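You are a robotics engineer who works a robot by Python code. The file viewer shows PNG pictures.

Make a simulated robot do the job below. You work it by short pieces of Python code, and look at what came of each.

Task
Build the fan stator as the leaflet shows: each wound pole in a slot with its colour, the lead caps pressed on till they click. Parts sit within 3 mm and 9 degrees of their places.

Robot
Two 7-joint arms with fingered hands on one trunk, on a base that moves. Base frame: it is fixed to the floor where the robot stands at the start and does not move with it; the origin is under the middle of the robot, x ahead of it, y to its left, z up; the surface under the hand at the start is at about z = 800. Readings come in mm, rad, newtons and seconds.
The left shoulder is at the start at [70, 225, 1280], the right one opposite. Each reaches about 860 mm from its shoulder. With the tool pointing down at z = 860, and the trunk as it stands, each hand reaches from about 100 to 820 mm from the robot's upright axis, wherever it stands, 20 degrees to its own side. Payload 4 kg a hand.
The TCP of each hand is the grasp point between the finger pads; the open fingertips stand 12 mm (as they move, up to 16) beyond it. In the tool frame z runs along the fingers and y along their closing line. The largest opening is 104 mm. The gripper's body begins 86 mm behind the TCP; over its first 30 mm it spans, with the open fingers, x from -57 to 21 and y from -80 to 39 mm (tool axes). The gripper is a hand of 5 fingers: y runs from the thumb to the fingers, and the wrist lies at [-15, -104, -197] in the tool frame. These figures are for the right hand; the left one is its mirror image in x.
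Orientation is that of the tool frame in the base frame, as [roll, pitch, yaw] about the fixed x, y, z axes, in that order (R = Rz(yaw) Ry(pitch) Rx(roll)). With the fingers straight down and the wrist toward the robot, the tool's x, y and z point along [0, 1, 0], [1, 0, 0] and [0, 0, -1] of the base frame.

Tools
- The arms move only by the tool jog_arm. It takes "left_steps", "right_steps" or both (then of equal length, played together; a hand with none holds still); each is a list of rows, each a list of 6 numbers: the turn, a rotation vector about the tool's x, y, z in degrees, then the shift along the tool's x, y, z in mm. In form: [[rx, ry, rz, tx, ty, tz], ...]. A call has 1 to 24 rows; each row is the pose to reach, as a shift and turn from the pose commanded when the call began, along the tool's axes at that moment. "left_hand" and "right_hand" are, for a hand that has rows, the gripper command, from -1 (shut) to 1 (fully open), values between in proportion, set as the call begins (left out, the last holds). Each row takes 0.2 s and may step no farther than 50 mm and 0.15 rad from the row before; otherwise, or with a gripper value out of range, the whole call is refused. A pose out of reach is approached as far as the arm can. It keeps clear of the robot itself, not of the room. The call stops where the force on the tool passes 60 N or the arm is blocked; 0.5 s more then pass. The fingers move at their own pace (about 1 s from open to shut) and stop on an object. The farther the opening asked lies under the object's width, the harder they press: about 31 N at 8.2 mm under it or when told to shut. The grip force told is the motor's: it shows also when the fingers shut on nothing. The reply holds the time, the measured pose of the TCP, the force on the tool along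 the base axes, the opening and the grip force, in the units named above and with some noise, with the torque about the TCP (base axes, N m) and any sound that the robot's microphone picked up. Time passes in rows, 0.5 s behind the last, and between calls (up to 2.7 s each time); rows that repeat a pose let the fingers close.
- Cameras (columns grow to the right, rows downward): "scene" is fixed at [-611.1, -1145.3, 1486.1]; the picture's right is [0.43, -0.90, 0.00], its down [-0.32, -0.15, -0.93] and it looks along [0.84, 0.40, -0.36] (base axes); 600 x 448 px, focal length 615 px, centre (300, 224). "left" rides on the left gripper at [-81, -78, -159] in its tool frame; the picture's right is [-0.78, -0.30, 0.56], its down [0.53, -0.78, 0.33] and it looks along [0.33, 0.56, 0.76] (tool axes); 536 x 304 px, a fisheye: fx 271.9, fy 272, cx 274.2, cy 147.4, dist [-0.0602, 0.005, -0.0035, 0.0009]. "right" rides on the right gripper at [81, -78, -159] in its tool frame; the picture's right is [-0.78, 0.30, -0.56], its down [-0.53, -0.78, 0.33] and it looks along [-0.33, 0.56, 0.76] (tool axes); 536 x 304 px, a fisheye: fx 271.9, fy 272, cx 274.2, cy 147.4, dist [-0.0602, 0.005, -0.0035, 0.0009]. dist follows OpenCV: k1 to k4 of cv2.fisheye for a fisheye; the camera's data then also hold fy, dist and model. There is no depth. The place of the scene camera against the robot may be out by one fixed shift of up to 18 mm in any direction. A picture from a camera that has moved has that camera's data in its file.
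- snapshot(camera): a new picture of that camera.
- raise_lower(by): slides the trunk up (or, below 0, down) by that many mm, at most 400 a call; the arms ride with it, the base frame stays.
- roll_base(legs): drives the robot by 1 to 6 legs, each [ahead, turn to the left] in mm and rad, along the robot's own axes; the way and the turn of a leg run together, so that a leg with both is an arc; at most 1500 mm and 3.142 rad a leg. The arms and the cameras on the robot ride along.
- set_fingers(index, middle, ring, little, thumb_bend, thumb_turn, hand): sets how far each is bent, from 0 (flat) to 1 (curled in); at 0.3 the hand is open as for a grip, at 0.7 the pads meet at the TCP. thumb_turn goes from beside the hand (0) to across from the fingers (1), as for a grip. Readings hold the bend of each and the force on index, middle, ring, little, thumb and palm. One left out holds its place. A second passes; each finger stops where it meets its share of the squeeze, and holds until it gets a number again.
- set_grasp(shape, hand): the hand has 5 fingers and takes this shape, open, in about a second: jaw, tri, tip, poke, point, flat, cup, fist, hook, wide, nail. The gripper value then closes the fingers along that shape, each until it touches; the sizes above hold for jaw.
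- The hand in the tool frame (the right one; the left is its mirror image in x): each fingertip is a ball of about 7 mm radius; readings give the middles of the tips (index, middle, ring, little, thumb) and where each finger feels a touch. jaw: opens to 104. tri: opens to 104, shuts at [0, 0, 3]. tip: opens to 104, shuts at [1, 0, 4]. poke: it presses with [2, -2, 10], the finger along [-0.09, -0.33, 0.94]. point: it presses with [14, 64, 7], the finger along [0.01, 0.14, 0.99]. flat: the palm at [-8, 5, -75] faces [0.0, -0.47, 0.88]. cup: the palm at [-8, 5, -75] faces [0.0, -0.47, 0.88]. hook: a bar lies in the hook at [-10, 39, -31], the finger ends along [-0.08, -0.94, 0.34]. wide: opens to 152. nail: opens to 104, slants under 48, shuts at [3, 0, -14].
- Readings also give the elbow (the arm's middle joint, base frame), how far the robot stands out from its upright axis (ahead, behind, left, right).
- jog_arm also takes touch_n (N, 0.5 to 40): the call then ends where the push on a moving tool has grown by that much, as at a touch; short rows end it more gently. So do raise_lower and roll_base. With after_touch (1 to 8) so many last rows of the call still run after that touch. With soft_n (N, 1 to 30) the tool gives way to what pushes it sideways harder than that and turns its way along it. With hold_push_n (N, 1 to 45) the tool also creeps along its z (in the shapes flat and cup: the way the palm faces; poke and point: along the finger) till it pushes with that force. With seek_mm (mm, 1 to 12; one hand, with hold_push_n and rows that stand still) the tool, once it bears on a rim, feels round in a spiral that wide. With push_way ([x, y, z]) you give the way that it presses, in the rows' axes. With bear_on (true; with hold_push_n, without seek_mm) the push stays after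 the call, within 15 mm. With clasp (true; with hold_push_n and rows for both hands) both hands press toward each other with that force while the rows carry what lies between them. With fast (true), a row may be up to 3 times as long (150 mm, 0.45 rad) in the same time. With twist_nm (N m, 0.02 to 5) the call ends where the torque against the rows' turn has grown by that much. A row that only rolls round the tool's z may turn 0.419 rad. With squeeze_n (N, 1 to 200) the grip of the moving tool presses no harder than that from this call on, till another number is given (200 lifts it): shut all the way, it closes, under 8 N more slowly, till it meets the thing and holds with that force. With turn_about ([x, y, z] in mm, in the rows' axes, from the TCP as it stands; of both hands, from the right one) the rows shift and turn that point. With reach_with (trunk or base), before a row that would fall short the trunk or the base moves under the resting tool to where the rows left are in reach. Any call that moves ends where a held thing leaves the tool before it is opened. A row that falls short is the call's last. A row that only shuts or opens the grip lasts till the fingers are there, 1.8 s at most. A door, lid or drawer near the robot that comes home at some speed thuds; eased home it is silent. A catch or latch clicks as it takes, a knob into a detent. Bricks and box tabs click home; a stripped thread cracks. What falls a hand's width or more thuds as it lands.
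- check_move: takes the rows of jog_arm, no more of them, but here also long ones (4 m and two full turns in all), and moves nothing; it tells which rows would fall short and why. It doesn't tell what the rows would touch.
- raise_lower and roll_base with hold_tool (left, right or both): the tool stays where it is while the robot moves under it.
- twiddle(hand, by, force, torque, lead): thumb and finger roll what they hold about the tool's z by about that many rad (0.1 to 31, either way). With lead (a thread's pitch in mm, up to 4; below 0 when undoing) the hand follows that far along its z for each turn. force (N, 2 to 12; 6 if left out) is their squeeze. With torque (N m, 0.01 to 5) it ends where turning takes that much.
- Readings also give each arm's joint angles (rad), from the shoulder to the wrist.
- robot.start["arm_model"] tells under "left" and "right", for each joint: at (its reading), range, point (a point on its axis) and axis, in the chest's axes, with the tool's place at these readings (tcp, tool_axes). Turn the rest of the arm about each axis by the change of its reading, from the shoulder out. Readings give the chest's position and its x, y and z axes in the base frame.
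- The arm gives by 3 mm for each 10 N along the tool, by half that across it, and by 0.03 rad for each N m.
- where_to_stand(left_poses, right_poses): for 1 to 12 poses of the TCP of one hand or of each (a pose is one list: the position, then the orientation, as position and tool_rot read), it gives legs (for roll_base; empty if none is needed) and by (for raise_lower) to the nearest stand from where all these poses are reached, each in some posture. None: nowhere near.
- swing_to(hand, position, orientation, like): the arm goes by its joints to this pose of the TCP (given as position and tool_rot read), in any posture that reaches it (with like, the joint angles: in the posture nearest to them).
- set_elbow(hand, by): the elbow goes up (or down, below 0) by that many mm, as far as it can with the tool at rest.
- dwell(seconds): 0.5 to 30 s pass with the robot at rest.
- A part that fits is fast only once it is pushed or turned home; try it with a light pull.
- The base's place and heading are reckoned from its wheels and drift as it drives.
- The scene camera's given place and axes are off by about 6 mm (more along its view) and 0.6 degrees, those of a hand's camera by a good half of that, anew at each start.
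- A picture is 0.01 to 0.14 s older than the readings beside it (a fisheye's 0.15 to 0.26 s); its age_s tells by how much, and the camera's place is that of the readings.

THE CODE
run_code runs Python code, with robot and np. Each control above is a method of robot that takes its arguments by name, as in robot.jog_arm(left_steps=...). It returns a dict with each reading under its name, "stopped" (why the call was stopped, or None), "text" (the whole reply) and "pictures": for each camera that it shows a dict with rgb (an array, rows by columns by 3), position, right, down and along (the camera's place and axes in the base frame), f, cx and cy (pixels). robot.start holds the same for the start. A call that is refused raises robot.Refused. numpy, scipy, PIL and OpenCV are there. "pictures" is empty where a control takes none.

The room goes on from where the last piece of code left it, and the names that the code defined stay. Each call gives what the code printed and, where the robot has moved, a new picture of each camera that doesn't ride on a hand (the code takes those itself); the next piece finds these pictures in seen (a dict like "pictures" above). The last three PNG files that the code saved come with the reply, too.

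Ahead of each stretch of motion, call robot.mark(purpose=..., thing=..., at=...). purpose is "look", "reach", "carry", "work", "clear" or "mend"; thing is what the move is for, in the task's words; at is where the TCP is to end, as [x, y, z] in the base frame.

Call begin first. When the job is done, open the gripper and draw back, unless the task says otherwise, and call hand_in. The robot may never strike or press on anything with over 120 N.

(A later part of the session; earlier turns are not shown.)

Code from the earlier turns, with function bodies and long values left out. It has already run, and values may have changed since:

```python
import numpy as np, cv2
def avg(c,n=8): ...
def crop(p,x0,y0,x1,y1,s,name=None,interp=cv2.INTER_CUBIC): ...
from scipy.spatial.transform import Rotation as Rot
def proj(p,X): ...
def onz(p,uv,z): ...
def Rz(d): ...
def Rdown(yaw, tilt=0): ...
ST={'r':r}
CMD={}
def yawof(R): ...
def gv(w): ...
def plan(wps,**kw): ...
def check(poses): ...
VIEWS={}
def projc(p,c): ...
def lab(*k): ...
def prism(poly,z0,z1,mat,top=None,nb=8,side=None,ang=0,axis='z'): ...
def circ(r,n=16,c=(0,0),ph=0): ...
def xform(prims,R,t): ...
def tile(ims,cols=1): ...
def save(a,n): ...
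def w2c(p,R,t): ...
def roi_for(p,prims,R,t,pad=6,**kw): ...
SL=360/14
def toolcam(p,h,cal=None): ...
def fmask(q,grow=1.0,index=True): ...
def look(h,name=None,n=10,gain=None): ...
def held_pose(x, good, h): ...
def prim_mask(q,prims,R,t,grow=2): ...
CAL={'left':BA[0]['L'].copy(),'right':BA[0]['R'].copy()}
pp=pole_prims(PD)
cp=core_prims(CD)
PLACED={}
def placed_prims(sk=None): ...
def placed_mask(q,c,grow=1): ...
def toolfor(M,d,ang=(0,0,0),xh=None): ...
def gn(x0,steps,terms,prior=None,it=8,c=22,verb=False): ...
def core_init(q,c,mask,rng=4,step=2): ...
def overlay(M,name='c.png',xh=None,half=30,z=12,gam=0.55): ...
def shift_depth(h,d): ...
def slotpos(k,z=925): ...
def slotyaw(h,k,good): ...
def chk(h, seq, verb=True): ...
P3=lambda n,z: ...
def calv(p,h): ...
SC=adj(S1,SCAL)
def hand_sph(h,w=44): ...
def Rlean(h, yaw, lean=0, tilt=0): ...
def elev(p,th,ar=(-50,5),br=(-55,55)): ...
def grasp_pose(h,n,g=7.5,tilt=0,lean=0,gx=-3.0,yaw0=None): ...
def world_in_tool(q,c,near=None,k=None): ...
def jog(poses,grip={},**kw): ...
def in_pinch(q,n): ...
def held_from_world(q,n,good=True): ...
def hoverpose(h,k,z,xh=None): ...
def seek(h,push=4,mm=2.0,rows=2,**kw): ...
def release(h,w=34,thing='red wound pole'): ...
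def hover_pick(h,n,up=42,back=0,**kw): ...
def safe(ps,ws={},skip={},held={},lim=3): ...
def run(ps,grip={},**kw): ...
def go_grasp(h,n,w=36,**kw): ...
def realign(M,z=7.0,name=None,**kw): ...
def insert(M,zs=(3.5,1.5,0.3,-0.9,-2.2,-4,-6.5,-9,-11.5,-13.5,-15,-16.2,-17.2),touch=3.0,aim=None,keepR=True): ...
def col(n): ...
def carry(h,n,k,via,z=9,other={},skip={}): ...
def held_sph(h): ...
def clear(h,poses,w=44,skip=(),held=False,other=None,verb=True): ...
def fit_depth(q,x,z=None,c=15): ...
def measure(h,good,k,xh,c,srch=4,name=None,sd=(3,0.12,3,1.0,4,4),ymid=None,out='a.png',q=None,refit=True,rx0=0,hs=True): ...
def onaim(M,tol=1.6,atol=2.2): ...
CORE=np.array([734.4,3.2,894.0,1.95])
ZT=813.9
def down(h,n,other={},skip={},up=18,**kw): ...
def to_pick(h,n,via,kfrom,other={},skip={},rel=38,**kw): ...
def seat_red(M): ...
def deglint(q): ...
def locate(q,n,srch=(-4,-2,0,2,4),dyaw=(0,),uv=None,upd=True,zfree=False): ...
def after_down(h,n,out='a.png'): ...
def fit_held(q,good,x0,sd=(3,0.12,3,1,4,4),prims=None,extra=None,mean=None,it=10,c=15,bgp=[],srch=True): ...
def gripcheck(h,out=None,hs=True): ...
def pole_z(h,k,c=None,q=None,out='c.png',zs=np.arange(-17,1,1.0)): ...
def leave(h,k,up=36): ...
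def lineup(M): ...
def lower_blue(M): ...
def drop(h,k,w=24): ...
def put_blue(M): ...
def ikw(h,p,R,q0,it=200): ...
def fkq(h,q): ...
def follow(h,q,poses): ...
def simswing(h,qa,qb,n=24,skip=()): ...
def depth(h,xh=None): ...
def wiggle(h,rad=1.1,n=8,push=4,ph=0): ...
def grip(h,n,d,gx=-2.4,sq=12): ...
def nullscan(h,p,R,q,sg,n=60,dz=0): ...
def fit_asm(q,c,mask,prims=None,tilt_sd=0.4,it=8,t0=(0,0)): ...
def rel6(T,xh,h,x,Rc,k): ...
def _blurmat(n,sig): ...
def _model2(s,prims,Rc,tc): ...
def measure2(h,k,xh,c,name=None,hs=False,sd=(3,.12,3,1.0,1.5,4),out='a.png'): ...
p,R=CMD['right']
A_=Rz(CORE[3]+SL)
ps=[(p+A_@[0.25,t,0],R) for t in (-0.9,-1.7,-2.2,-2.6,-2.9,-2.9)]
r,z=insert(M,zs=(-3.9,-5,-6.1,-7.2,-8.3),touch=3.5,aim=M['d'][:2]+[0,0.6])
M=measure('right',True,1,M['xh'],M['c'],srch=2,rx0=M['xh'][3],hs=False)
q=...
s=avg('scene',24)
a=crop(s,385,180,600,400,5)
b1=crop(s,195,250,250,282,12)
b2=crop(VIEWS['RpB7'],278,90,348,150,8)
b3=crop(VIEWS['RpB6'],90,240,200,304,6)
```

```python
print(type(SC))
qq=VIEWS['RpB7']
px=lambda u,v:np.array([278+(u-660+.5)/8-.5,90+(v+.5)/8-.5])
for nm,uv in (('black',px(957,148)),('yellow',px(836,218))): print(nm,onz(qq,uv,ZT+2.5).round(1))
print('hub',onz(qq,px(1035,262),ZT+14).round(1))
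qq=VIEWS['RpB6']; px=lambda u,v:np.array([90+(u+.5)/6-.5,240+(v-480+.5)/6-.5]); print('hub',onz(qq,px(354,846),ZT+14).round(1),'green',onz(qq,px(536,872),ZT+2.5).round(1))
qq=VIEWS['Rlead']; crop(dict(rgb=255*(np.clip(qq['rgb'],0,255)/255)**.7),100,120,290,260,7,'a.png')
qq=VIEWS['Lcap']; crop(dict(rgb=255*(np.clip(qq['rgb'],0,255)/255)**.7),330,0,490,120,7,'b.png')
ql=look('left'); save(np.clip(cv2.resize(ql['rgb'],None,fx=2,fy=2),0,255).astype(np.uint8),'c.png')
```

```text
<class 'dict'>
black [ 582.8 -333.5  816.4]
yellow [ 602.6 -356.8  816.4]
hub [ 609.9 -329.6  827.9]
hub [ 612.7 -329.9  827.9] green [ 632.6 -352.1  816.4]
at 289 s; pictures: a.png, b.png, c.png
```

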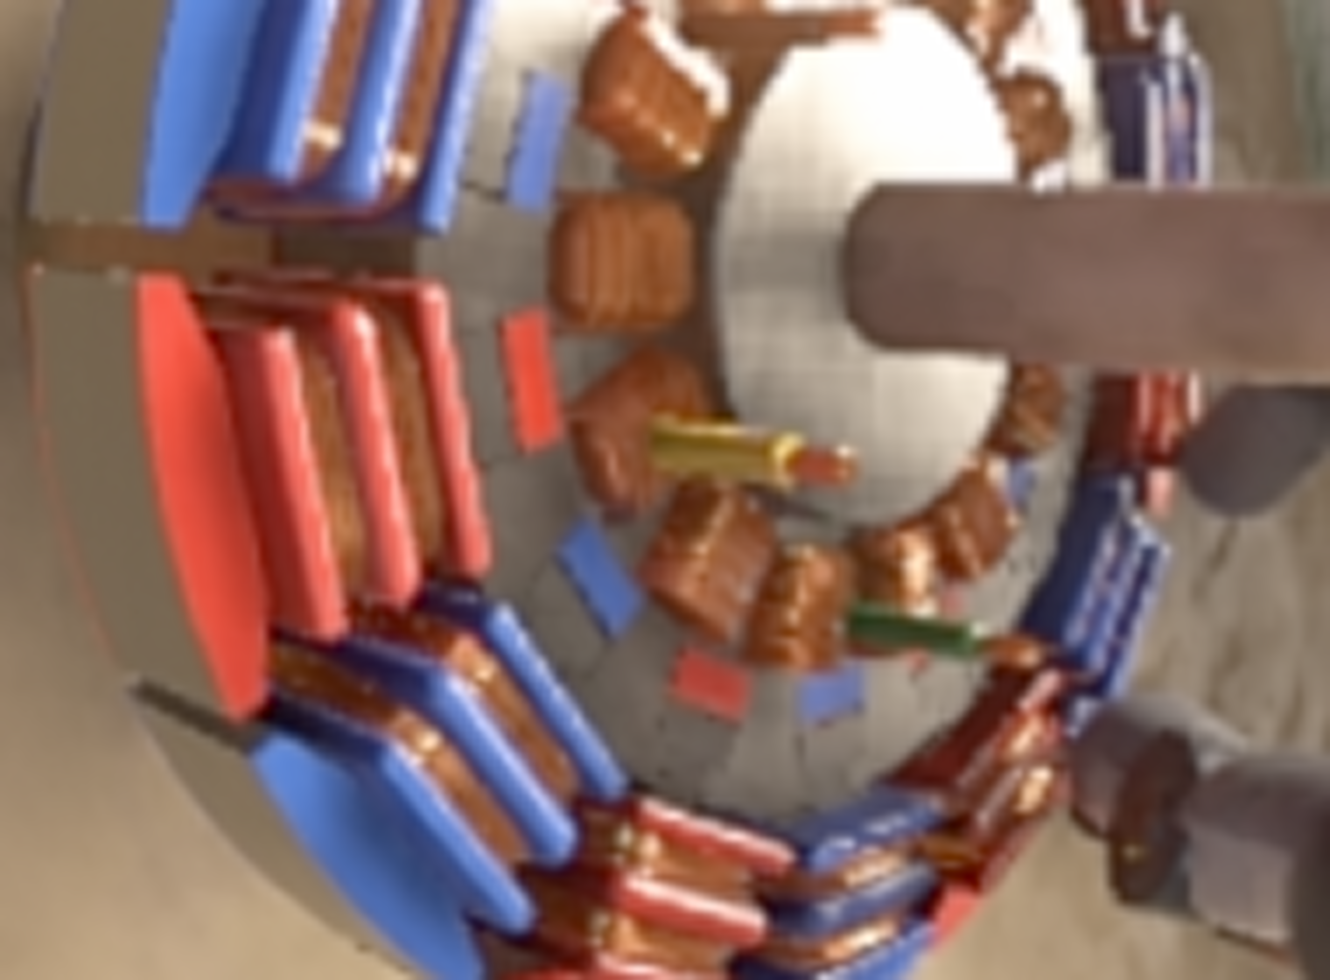

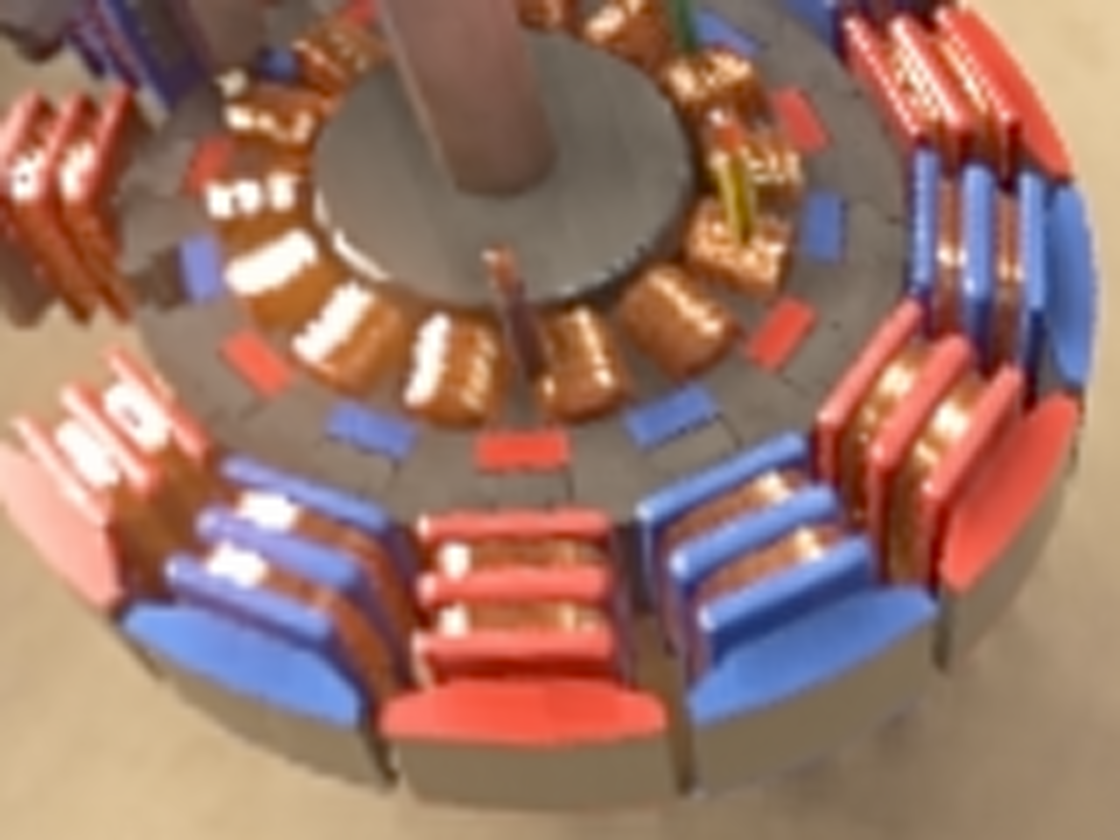

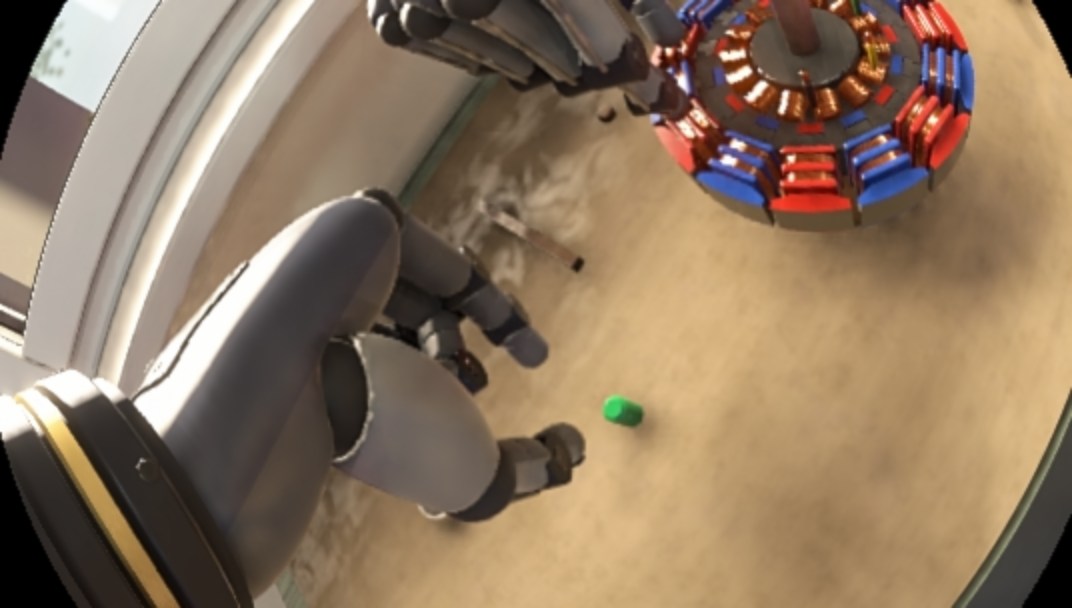

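```python
def lead_prims(v):
    P=[]
    for i in range(3):
        c=(Rz(v[2*i])@[v[2*i+1],0,0])[:2]
        P+=[prism(circ(v[8],8,c),0,v[6],('ld',i),top=('ld',i,'t'),nb=1),prism(circ(v[9],8,c),v[6],v[7],('lt',i),nb=1)]
    return P
P_=dict(PLACED); AS={}
for nm,drop_,hh in (('Rlead',(1,),'right'),('Lcap',(1,11,13),'left'),('Rk1',(),'right'),('RhB5',(1,3,5,7,9,11,13),'right'),('LhB2',(1,5,11,13),'left')):
    qq=VIEWS[nm]; PLACED.clear(); PLACED.update({a:0. for a in P_ if a not in drop_})
    m=fmask(qq)
    if nm[1]=='h': m=m*prim_mask(toolcam(qq,hh,CAL[hh]),pp,*held_pose(np.array([0,-2,6,0,35 if nm=='LhB2' else 0,0]),True,hh),grow=5)
    c=core_init(qq,CORE,m*placed_mask(qq,CORE,3),4,2); x2,f2,roi,R2=fit_asm(qq,c,m,it=10); AS[nm]=(x2,R2,m,cp[:-2]+placed_prims()); print(nm,x2.round(2),round(f2,2))
PLACED.clear(); PLACED.update(P_)
v0=np.array([103,30.5,166,30.5,229,30.5,19,27,1.5,1.0]); terms=[]
for nm,(x2,R2,m,pr) in AS.items():
    qq=VIEWS[nm]; Rc_,tc_=w2c(qq,R2,x2[:3])
    for i in range(3):
        roi=roi_for(qq,lead_prims(v0)[2*i:2*i+2],R2,x2[:3],pad=7,mask=m,ss=4,bg=8)
        if roi.w<8 or roi.h<8: continue
        x0_,y0_,x1_,y1_=roi.box; near=[p for p in pr if (lambda uv:(uv.max(0)>[x0_,y0_]).all() and (uv.min(0)<[x1_,y1_]).all())(projc(qq,p[3]@Rc_.T+tc_))]
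        terms.append((roi,(lambda v,near=near,Rc_=Rc_,tc_=tc_:(lead_prims(v)+near,Rc_,tc_)),[2*i,2*i+1,6,7,8,9]))
v,f,C=gn(v0,[.5,.3]*3+[.5,.5,.15,.15],terms,it=10,c=15); print(v.round(2))
ims=[t[0].view(6) for t in terms]; save(tile([im[:,:2*im.shape[1]//3] for im in ims],cols=3),'a.png')
```

```text
Rlead [733.05   3.5  895.79   1.71  -0.1   -0.41] 1.64
Lcap [736.43   3.68 894.14   1.88  -0.06  -0.08] 1.58
Rk1 [736.53   0.35 896.88   1.65   0.26   0.28] 1.21
RhB5 [734.22   3.9  893.87   1.78   0.08  -0.08] 1.12
LhB2 [733.28   1.04 895.54   1.82   0.03  -0.05] 1.46
[105.77  30.69 168.54  29.52 227.47  30.03  19.66  26.61   1.81   0.72]
at 289 s; pictures: none, as the robot has not moved
```

```python
print(len(ims),[im.shape for im in ims])
ims2=[cv2.resize(im[:,:2*im.shape[1]//3],None,fx=0.8,fy=0.8) for im in ims]; T_=tile(ims2,cols=3); print(T_.shape); save(T_,'b.png')
```

```text
15 [(132, 1080, 3), (156, 1080, 3), (156, 1026, 3), (264, 468, 3), (264, 414, 3), (114, 450, 3), (204, 540, 3), (216, 432, 3), (198, 378, 3), (156, 504, 3), (132, 576, 3), (144, 630, 3), (168, 630, 3), (138, 612, 3), (150, 522, 3)]
(1055, 1728, 3)
at 289 s; pictures: b.png
```

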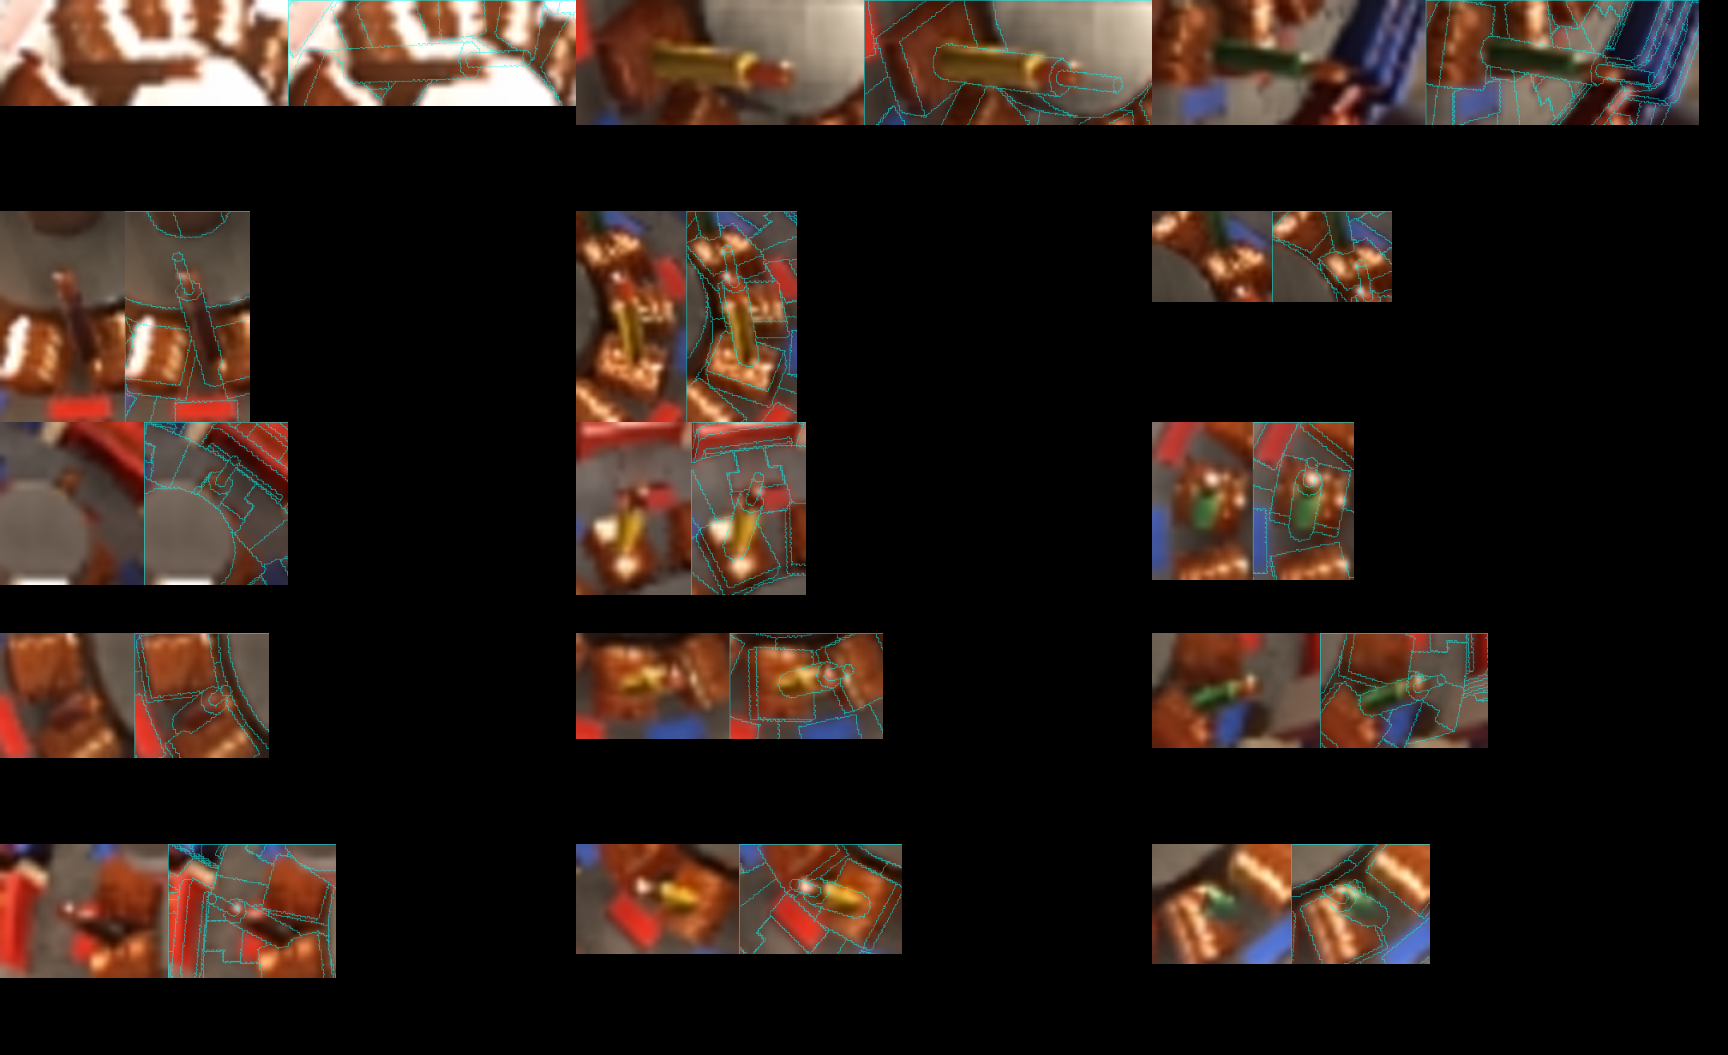

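```python
v0=np.array([106.5,30,167.5,30,227.5,30,16.3,22,1.4,1.1])
v,f,C=gn(v0,[.5,.3]*3+[.4,.4,.12,.12],terms,it=14,c=15); print(v.round(2))
ims=[t[0].view(6) for t in terms]; save(tile([cv2.resize(im[:,:2*im.shape[1]//3],None,fx=0.8,fy=0.8) for im in ims],cols=3),'b.png')
```

```text
[106.79  29.91 167.71  29.84 227.57  30.15  16.67  21.89   1.51   1.11]
at 289 s; pictures: b.png
```

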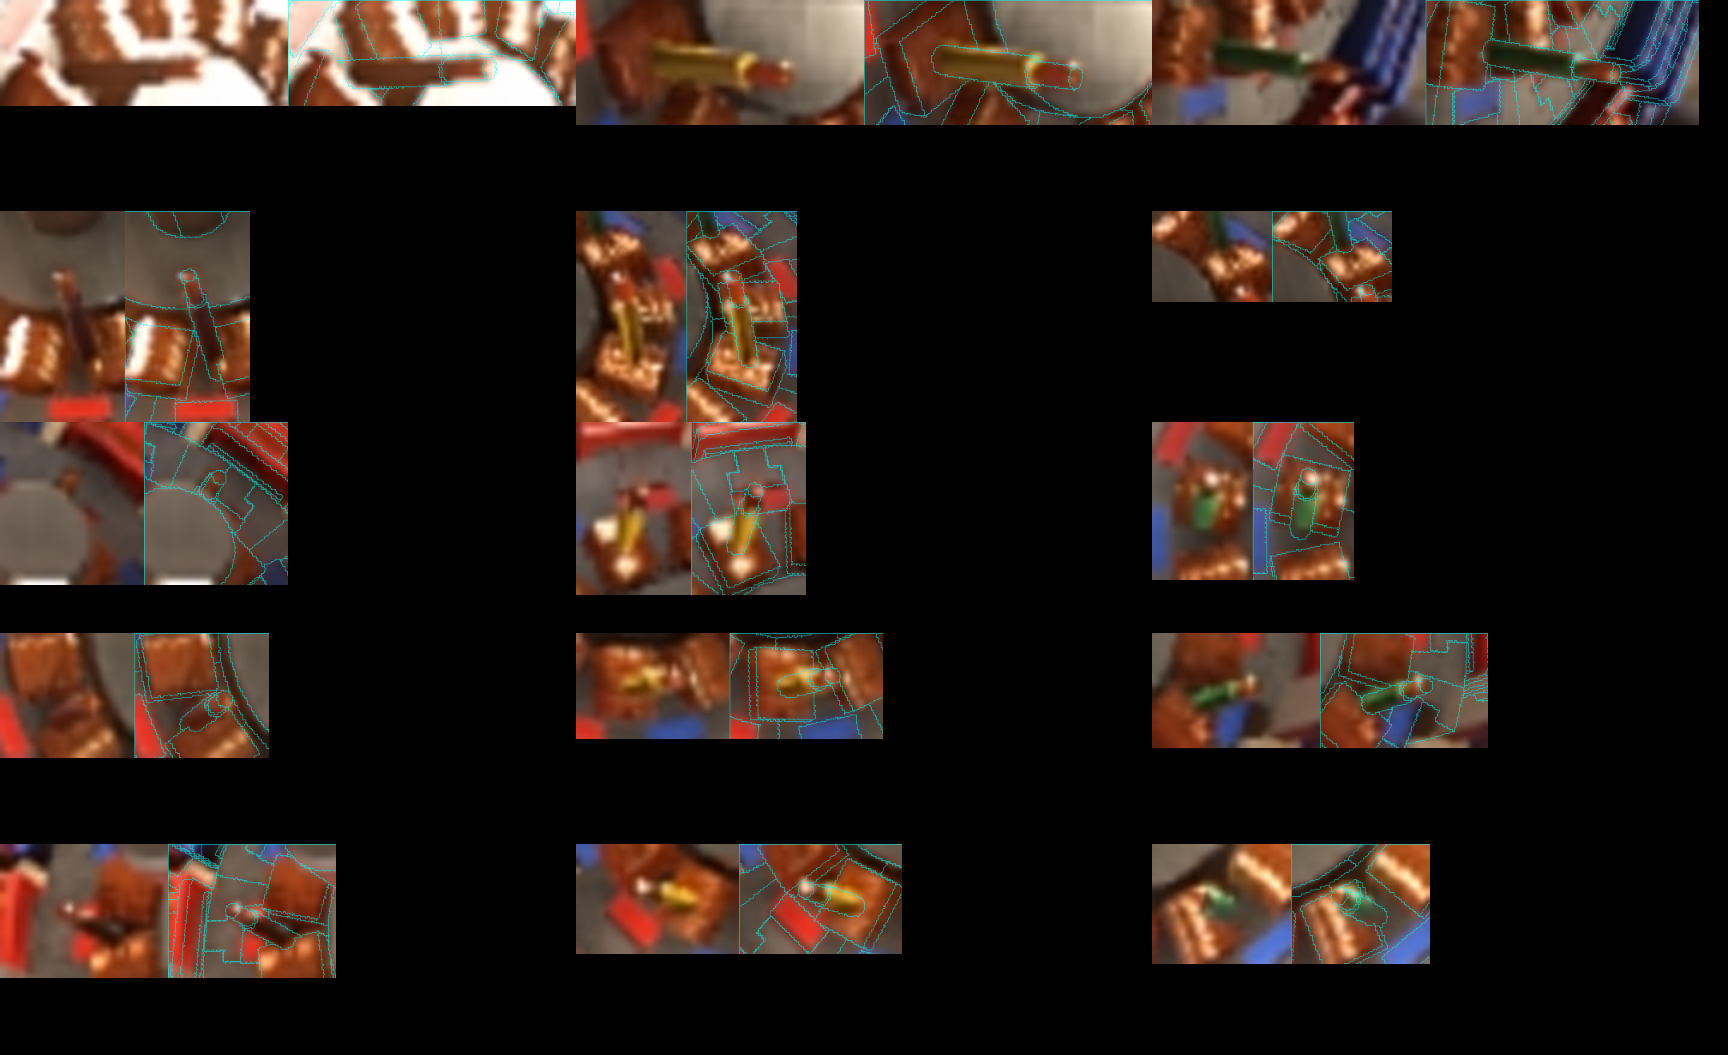

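```python
LEADV=np.array([107.14,30,167.14,30,227.14,30,16.7,22,1.5,1.1]); LEADZ=917
hp=np.array([611,-329,872.]); w=leave('right',1)+[(np.array([800,-40,960.]),Rlean('right',116,-7)),(np.array([700,-230,940.]),Rdown(108)),(hp,Rdown(102))]
ps=plan({'right':w},rad=14)
if safe(ps,skip={'right':(0,1,2)}):
    robot.mark(purpose='reach',thing='disc',at=hp.tolist())
    r=run(ps); r=robot.set_grasp(shape='tri',hand='right'); ST['r']=r; print(r['time'],r['right_fingertips'],r['right_width'],r['right_joint angles'])
    q=look('right','RpD'); save(np.clip(cv2.resize(q['rgb'],None,fx=2,fy=2),0,255).astype(np.uint8),'c.png')
    ql=look('left','Lasm'); crop(dict(rgb=255*(np.clip(ql['rgb'],0,255)/255)**.7),315,0,495,120,6,'b.png')
```

```text
13 rows; every row is in reach
right clearance {}
R at [ 612.1 -328.9  870.5] d [ 1.1  0.1 -1.5] dR [ 0.01 -0.31 -0.15] F [-0.1, 0.2, -1.2] w 28.2 g 0.1
  t 291.5 stop None chest z 1169.9 
292.4 [[8.4, 58.3, 2.4], [-9.1, 54.5, 4.6], [-25.4, -6.6, -55.5], [-36.6, -8.0, -61.1], [0.6, -59.2, 1.5]] 101.5 [1.482, 1.264, -1.772, 1.649, 2.185, -1.342, -1.745]
at 292 s; pictures: scene, c.png, b.png
```

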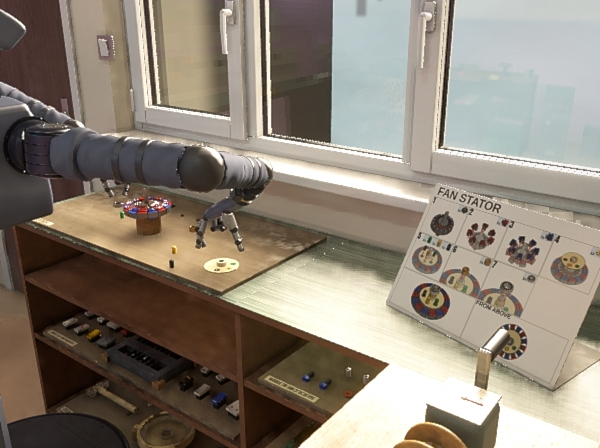

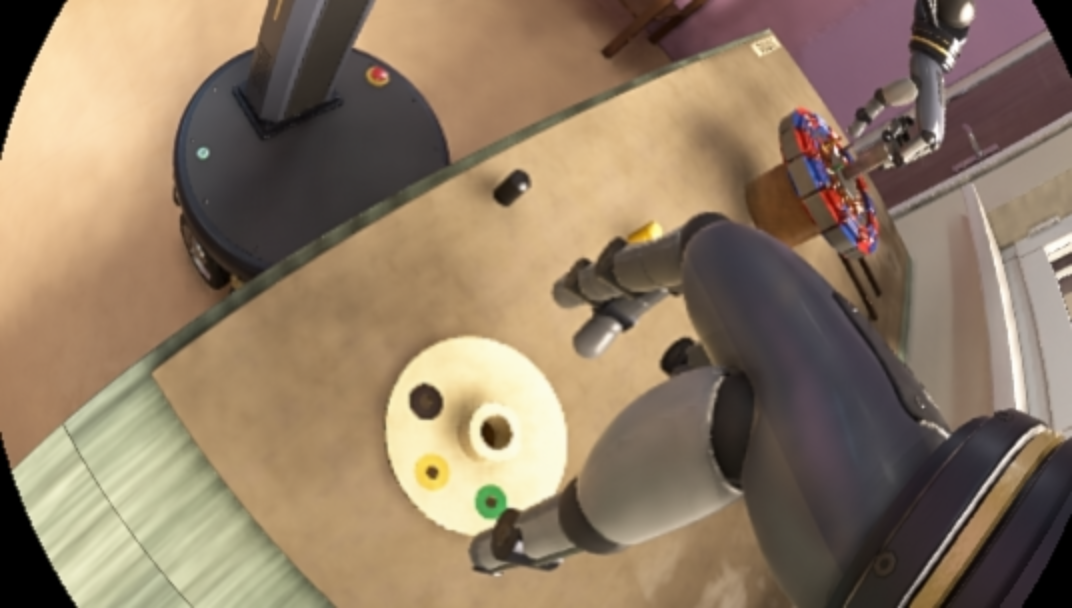

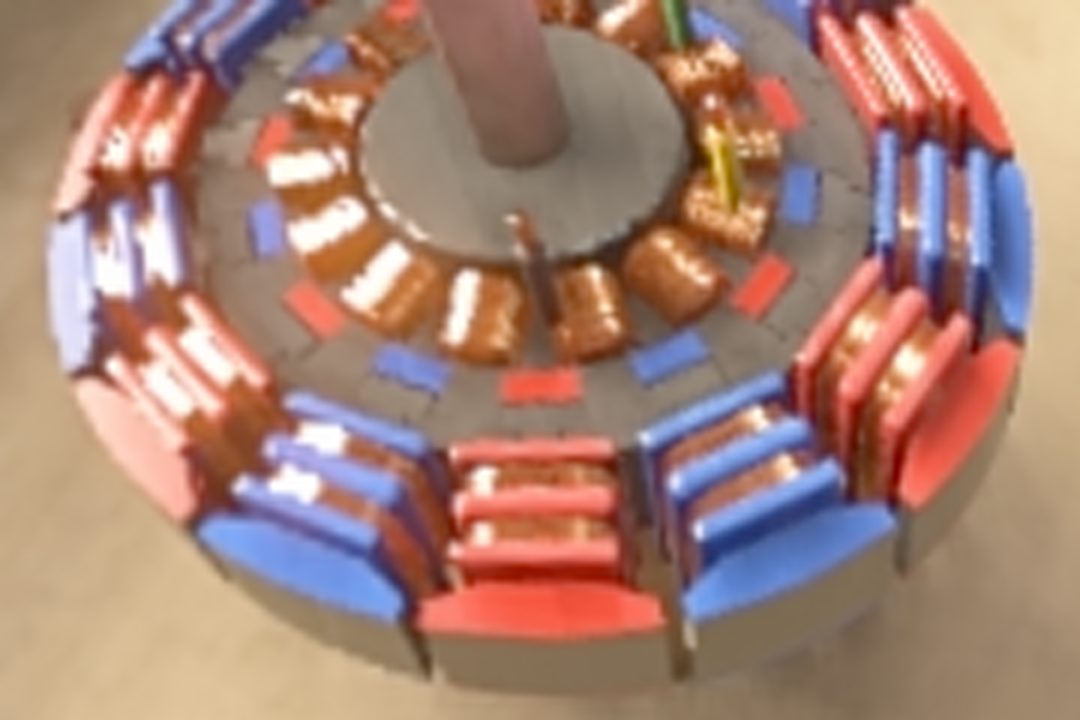

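```python
def ringp(r0,r1,z0,z1,mat,n=20,nb=8,top=None):
    P=[]; a=np.arange(n+1)*2*np.pi/n; k=np.sqrt(2*np.pi/n/np.sin(2*np.pi/n))
    for i in range(n):
        c=np.array([[np.cos(a[i]),np.sin(a[i])],[np.cos(a[i+1]),np.sin(a[i+1])]])*k
        N,d,L,Vx=prism([c[0]*r0,c[0]*r1,c[1]*r1,c[1]*r0],z0,z1,mat,top=top,nb=nb); L=L.copy()
        inner=(np.abs(N[:,2])<.5)&(d<-1e-6); L[inner]=lab(mat,'in',i*4//n); P.append((N,d,L,Vx))
    return P
DK=['R','t','hr','hh','br','pr','or']
def disc_prims(v):
    R,t,hr,hh,br,pr,orr=v; P=[]
    for i in range(12):
        a=np.radians(i*30+np.arange(5)*7.5); P.append(prism([(0,0)]+[(R*1.0014*np.cos(b),R*1.0014*np.sin(b)) for b in a],0,t,'dside',top=('dtop',i),nb=4))
    P+=ringp(br,hr,t,hh,'dhub'); P.append(prism(circ(br,16),t,t+.1,'dbore',nb=1))
    for i in range(3):
        c=(Rz(107.14+60*i)@[30,0,0])[:2]; P.append(prism(circ(pr,20,c),t,t+.15,('pad',i),nb=1)); P.append(prism(circ(orr,12,c),t,t+.2,('hole',i),nb=1))
    return P
v0=np.array([44,2,12,14,7.3,7.5,2.8]); x0=np.r_[v0,611,-329,ZT,85, 611,-329, 611,-329, 611,-329]; terms=[]
sc=dict(SC); sc['rgb']=VIEWS['S2']['rgb']
for j,(qq,m) in enumerate(((VIEWS['RpD'],fmask(VIEWS['RpD'],3)),(VIEWS['RpB6'],fmask(VIEWS['RpB6'])),(VIEWS['RpB7'],fmask(VIEWS['RpB7'],5)),(sc,None))):
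    roi=roi_for(qq,disc_prims(v0),Rz(85),[611,-329,ZT],pad=7,mask=m,ss=3 if j else 2,bg=16); ii=[7,8] if j==0 else [9+2*j,10+2*j]
    terms.append((roi,(lambda x,qq=qq,ii=ii,j=j:(disc_prims(x[:7]),*w2c(qq,Rz(x[10]),[x[ii[0]],x[ii[1]],x[9] if j==0 else ZT]))),list(range(7))+ii+[10]+([9] if j==0 else [])))
x,f,C=gn(x0,[.3,.3,.3,.4,.3,.3,.2,.3,.3,.5,.5]+[.5]*6,terms,prior=lambda x:np.array([4*(x[9]-ZT)/1.5]),it=14,c=15); print(dict(zip(DK,x[:7].round(2))),x[7:].round(2))
save(tile([terms[0][0].view(4),terms[2][0].view(5),terms[3][0].view(8),terms[1][0].view(3)]),'a.png')
```

```text
{'R': np.float64(45.39), 't': np.float64(3.19), 'hr': np.float64(13.89), 'hh': np.float64(15.9), 'br': np.float64(7.53), 'pr': np.float64(7.79), 'or': np.float64(2.6)} [ 615.97 -329.07  812.24   84.45  611.82 -330.68  613.08 -328.55  611.4  -327.15]
at 292 s; pictures: a.png
```

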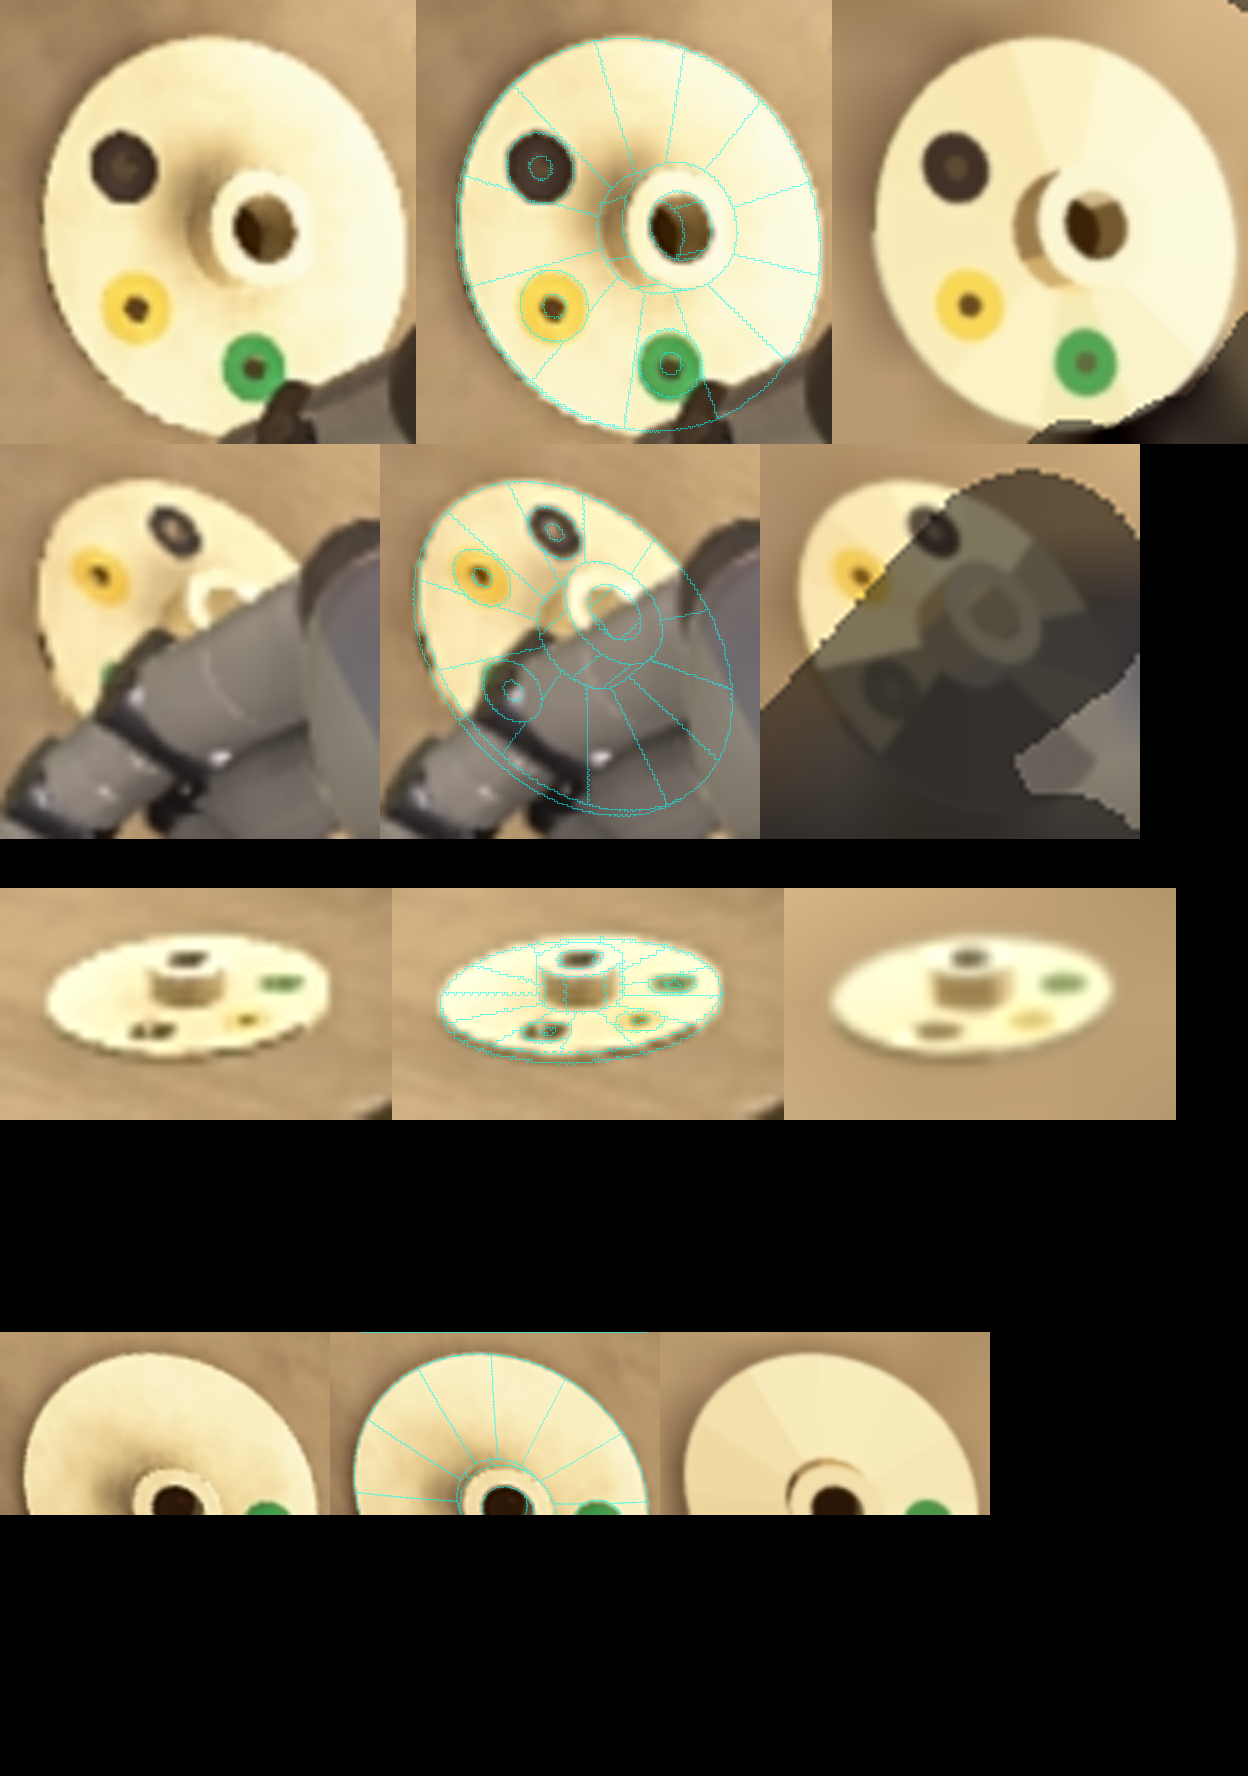

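```python
qq=VIEWS['RpD']; roi=terms[0][0]; Rt=lambda a,b,y:Rot.from_rotvec(np.radians([a,b,0])).as_matrix()@Rz(y)
x1=np.r_[x[:11],0,0]; x1[2]=12.6; x1[1]=2.6; x1[3]=15.5
x1,f,C=gn(x1,[.3,0,.3,.4,.3,.3,.2,.3,.3,.5,.5,.5,.5],[(roi,lambda x:(disc_prims(x[:7]),*w2c(qq,Rt(x[11],x[12],x[10]),x[7:10])),range(13))],it=16,c=12,prior=lambda x:4*x[11:]/1.5)
print(dict(zip(DK,x1[:7].round(2))),x1[7:].round(2),f/roi.m.sum()); save(roi.view(5),'a.png')
crop(dict(rgb=np.clip((qq['rgb']-120)*1.9,0,255)),215,190,275,245,14,'b.png');
```

```text
{'R': np.float64(45.72), 't': np.float64(2.6), 'hr': np.float64(13.32), 'hh': np.float64(15.53), 'br': np.float64(7.44), 'pr': np.float64(7.96), 'or': np.float64(2.62)} [ 616.18 -329.51  813.16   84.13    1.17    0.9 ] 0.8741941931220707
at 292 s; pictures: a.png, b.png
```

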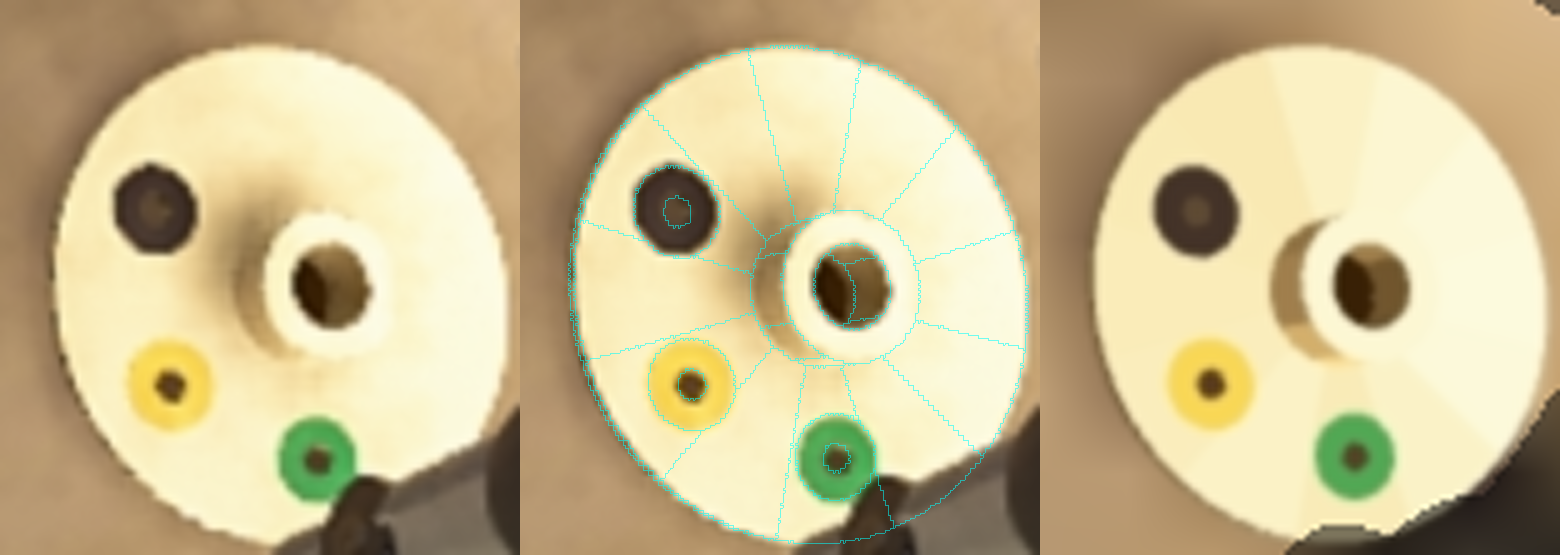

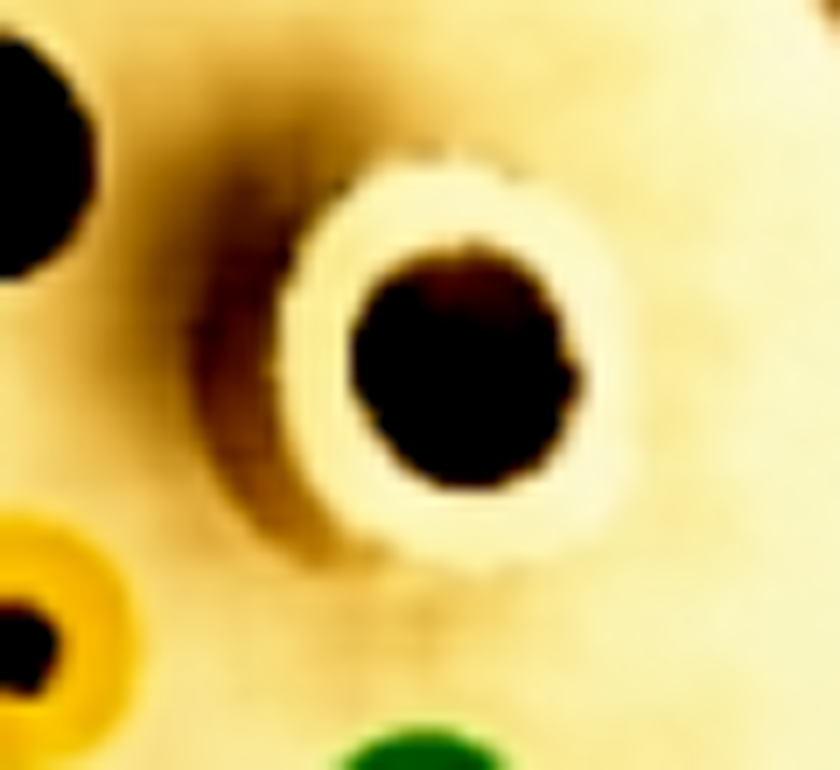

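```python
DV=np.array([45.7,2.6,12.9,15.5,7.44,7.9,2.62]); dp=disc_prims(DV); DISC=x1[7:].copy()
Rd=Rt(DISC[4],DISC[5],DISC[3]); Rg=Rd@Rdown(197.14-180); ctr=DISC[:3]+Rd@[0,0,2.6+9.3+3.3]; print(ctr,yawof(Rg))
robot.mark(purpose='reach',thing='disc',at=ctr.round(1).tolist())
ps=plan({'right':[(ctr+[0,0,22],Rg),(ctr+[0,0,5.5],Rg)]},vmax=14,rad=5); print(check(ps).split('\n')[0])
r=run(ps,grip={'right':gv(46)}); print(r['right_fingertips'])
q=look('right','RgD')
def fit_disc(q,x0,mask=None,it=10,tilt=1.5,extra=[]):
    m=fmask(q,3) if mask is None else mask; roi=roi_for(q,dp,Rt(x0[4],x0[5],x0[3]),x0[:3],pad=5,mask=m,ss=2,bg=14); x0=np.array(x0,float)
    x,f,C=gn(x0,[.3,.3,.5,.5,.5,.5],[(roi,lambda x:(xform(dp,Rt(x[4],x[5],x[3]),x[:3])+extra,*w2c(q,np.eye(3),np.zeros(3))),range(6))],it=it,c=12,prior=lambda x:4*(x[4:]-x0[4:])/tilt)
    return x,f/roi.m.sum(),roi
x,f,roi=fit_disc(q,DISC); p,R=q['T']; Rd=Rt(x[4],x[5],x[3]); print(x.round(2),f,'TCP in disc frame',(Rd.T@(p-x[:3])).round(2),Rot.from_matrix((Rd@Rdown(17.14)).T@R).as_rotvec(degrees=True).round(1)); save(roi.view(3),'a.png')
save(np.clip(cv2.resize(q['rgb'],None,fx=2,fy=2),0,255).astype(np.uint8),'c.png')
```

```text
[ 616.41447691 -329.82339231  828.35741822] 101.26717307513707
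every row is in reach
R at [ 617.  -329.7  834. ] d [0.6 0.1 0.1] dR [-0.09 -0.05  0.03] F [-0.7, 0.0, -0.3] w 45.3 g 0.0
  t 293.9 stop None chest z 1169.9 
[[8.7, 28.2, 4.5], [-9.3, 30.0, 3.9], [-25.1, -6.2, -55.5], [-35.5, -7.4, -62.4], [0.4, -30.3, 3.0]]
[ 616.23 -329.66  812.95   83.91    1.12    0.86] 1.0589987224702477 TCP in disc frame [ 0.26 -0.06 21.02] [ 0.  -0.  -0.2]
at 294 s; pictures: scene, a.png, c.png
```

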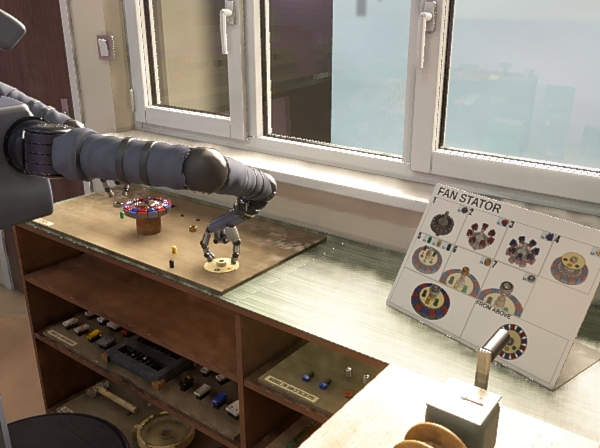

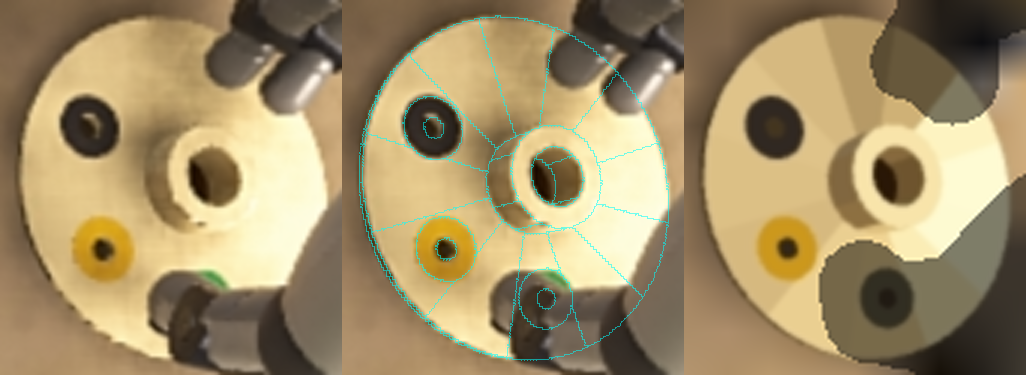

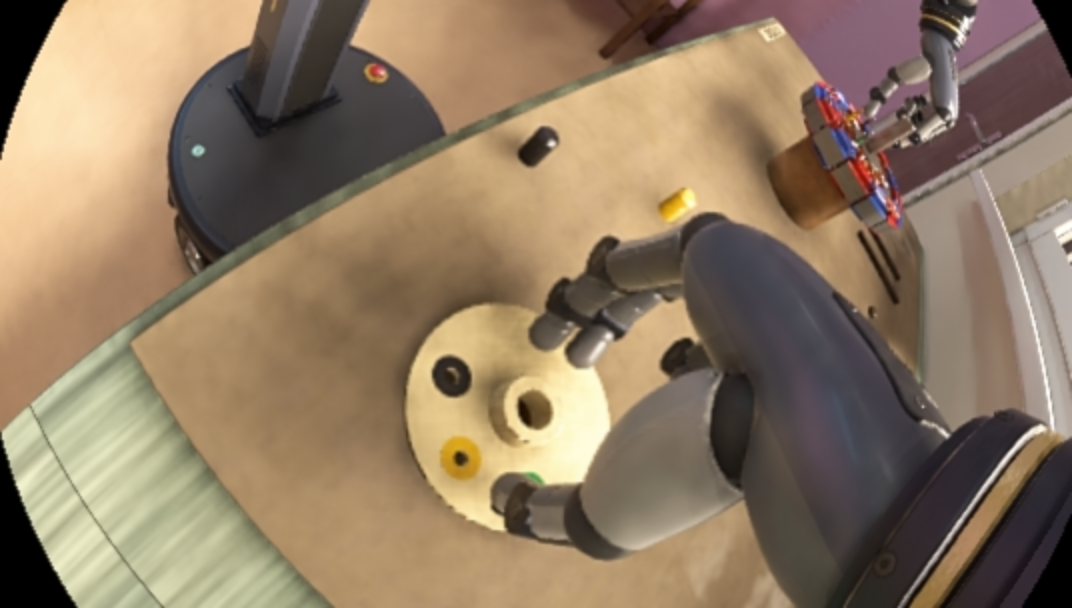

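```python
p,R=CMD['right']; ps=[(p+R@[0,0,z],R) for z in (2.5,4.3,5.6,6.9,8.2,9.5,10.8)]+[(p+R@[0,0,-0.9],R)]
r=jog({'right':ps},touch_n=2.0,after_touch=1)
if r['stopped']:
    r=jog({'right':[CMD['right']]},grip={'right':-1},squeeze_n=14); print(r['right_fingertips'],r['right_finger forces'],r.get('right_touch'))
    q=look('right','RgD2'); x,f,roi=fit_disc(q,x); p,R=q['T']; Rd=Rt(x[4],x[5],x[3]); print(x.round(2),f,'TCP in disc frame',(Rd.T@(p-x[:3])).round(2),Rot.from_matrix((Rd@Rdown(17.14)).T@R).as_rotvec(degrees=True).round(1)); save(roi.view(3),'a.png')
```

```text
R at [ 615.5 -329.8  839.5] d [-1.2  0.   4.7] dR [-0.07 -0.06  0.06] F [0.3, -0.3, 0.3] w 46.2 g 0.1
  t 296.2 stop None chest z 1169.8 {'a touch in row 6; it went on from row 8': ''}
at 296 s; pictures: scene
```

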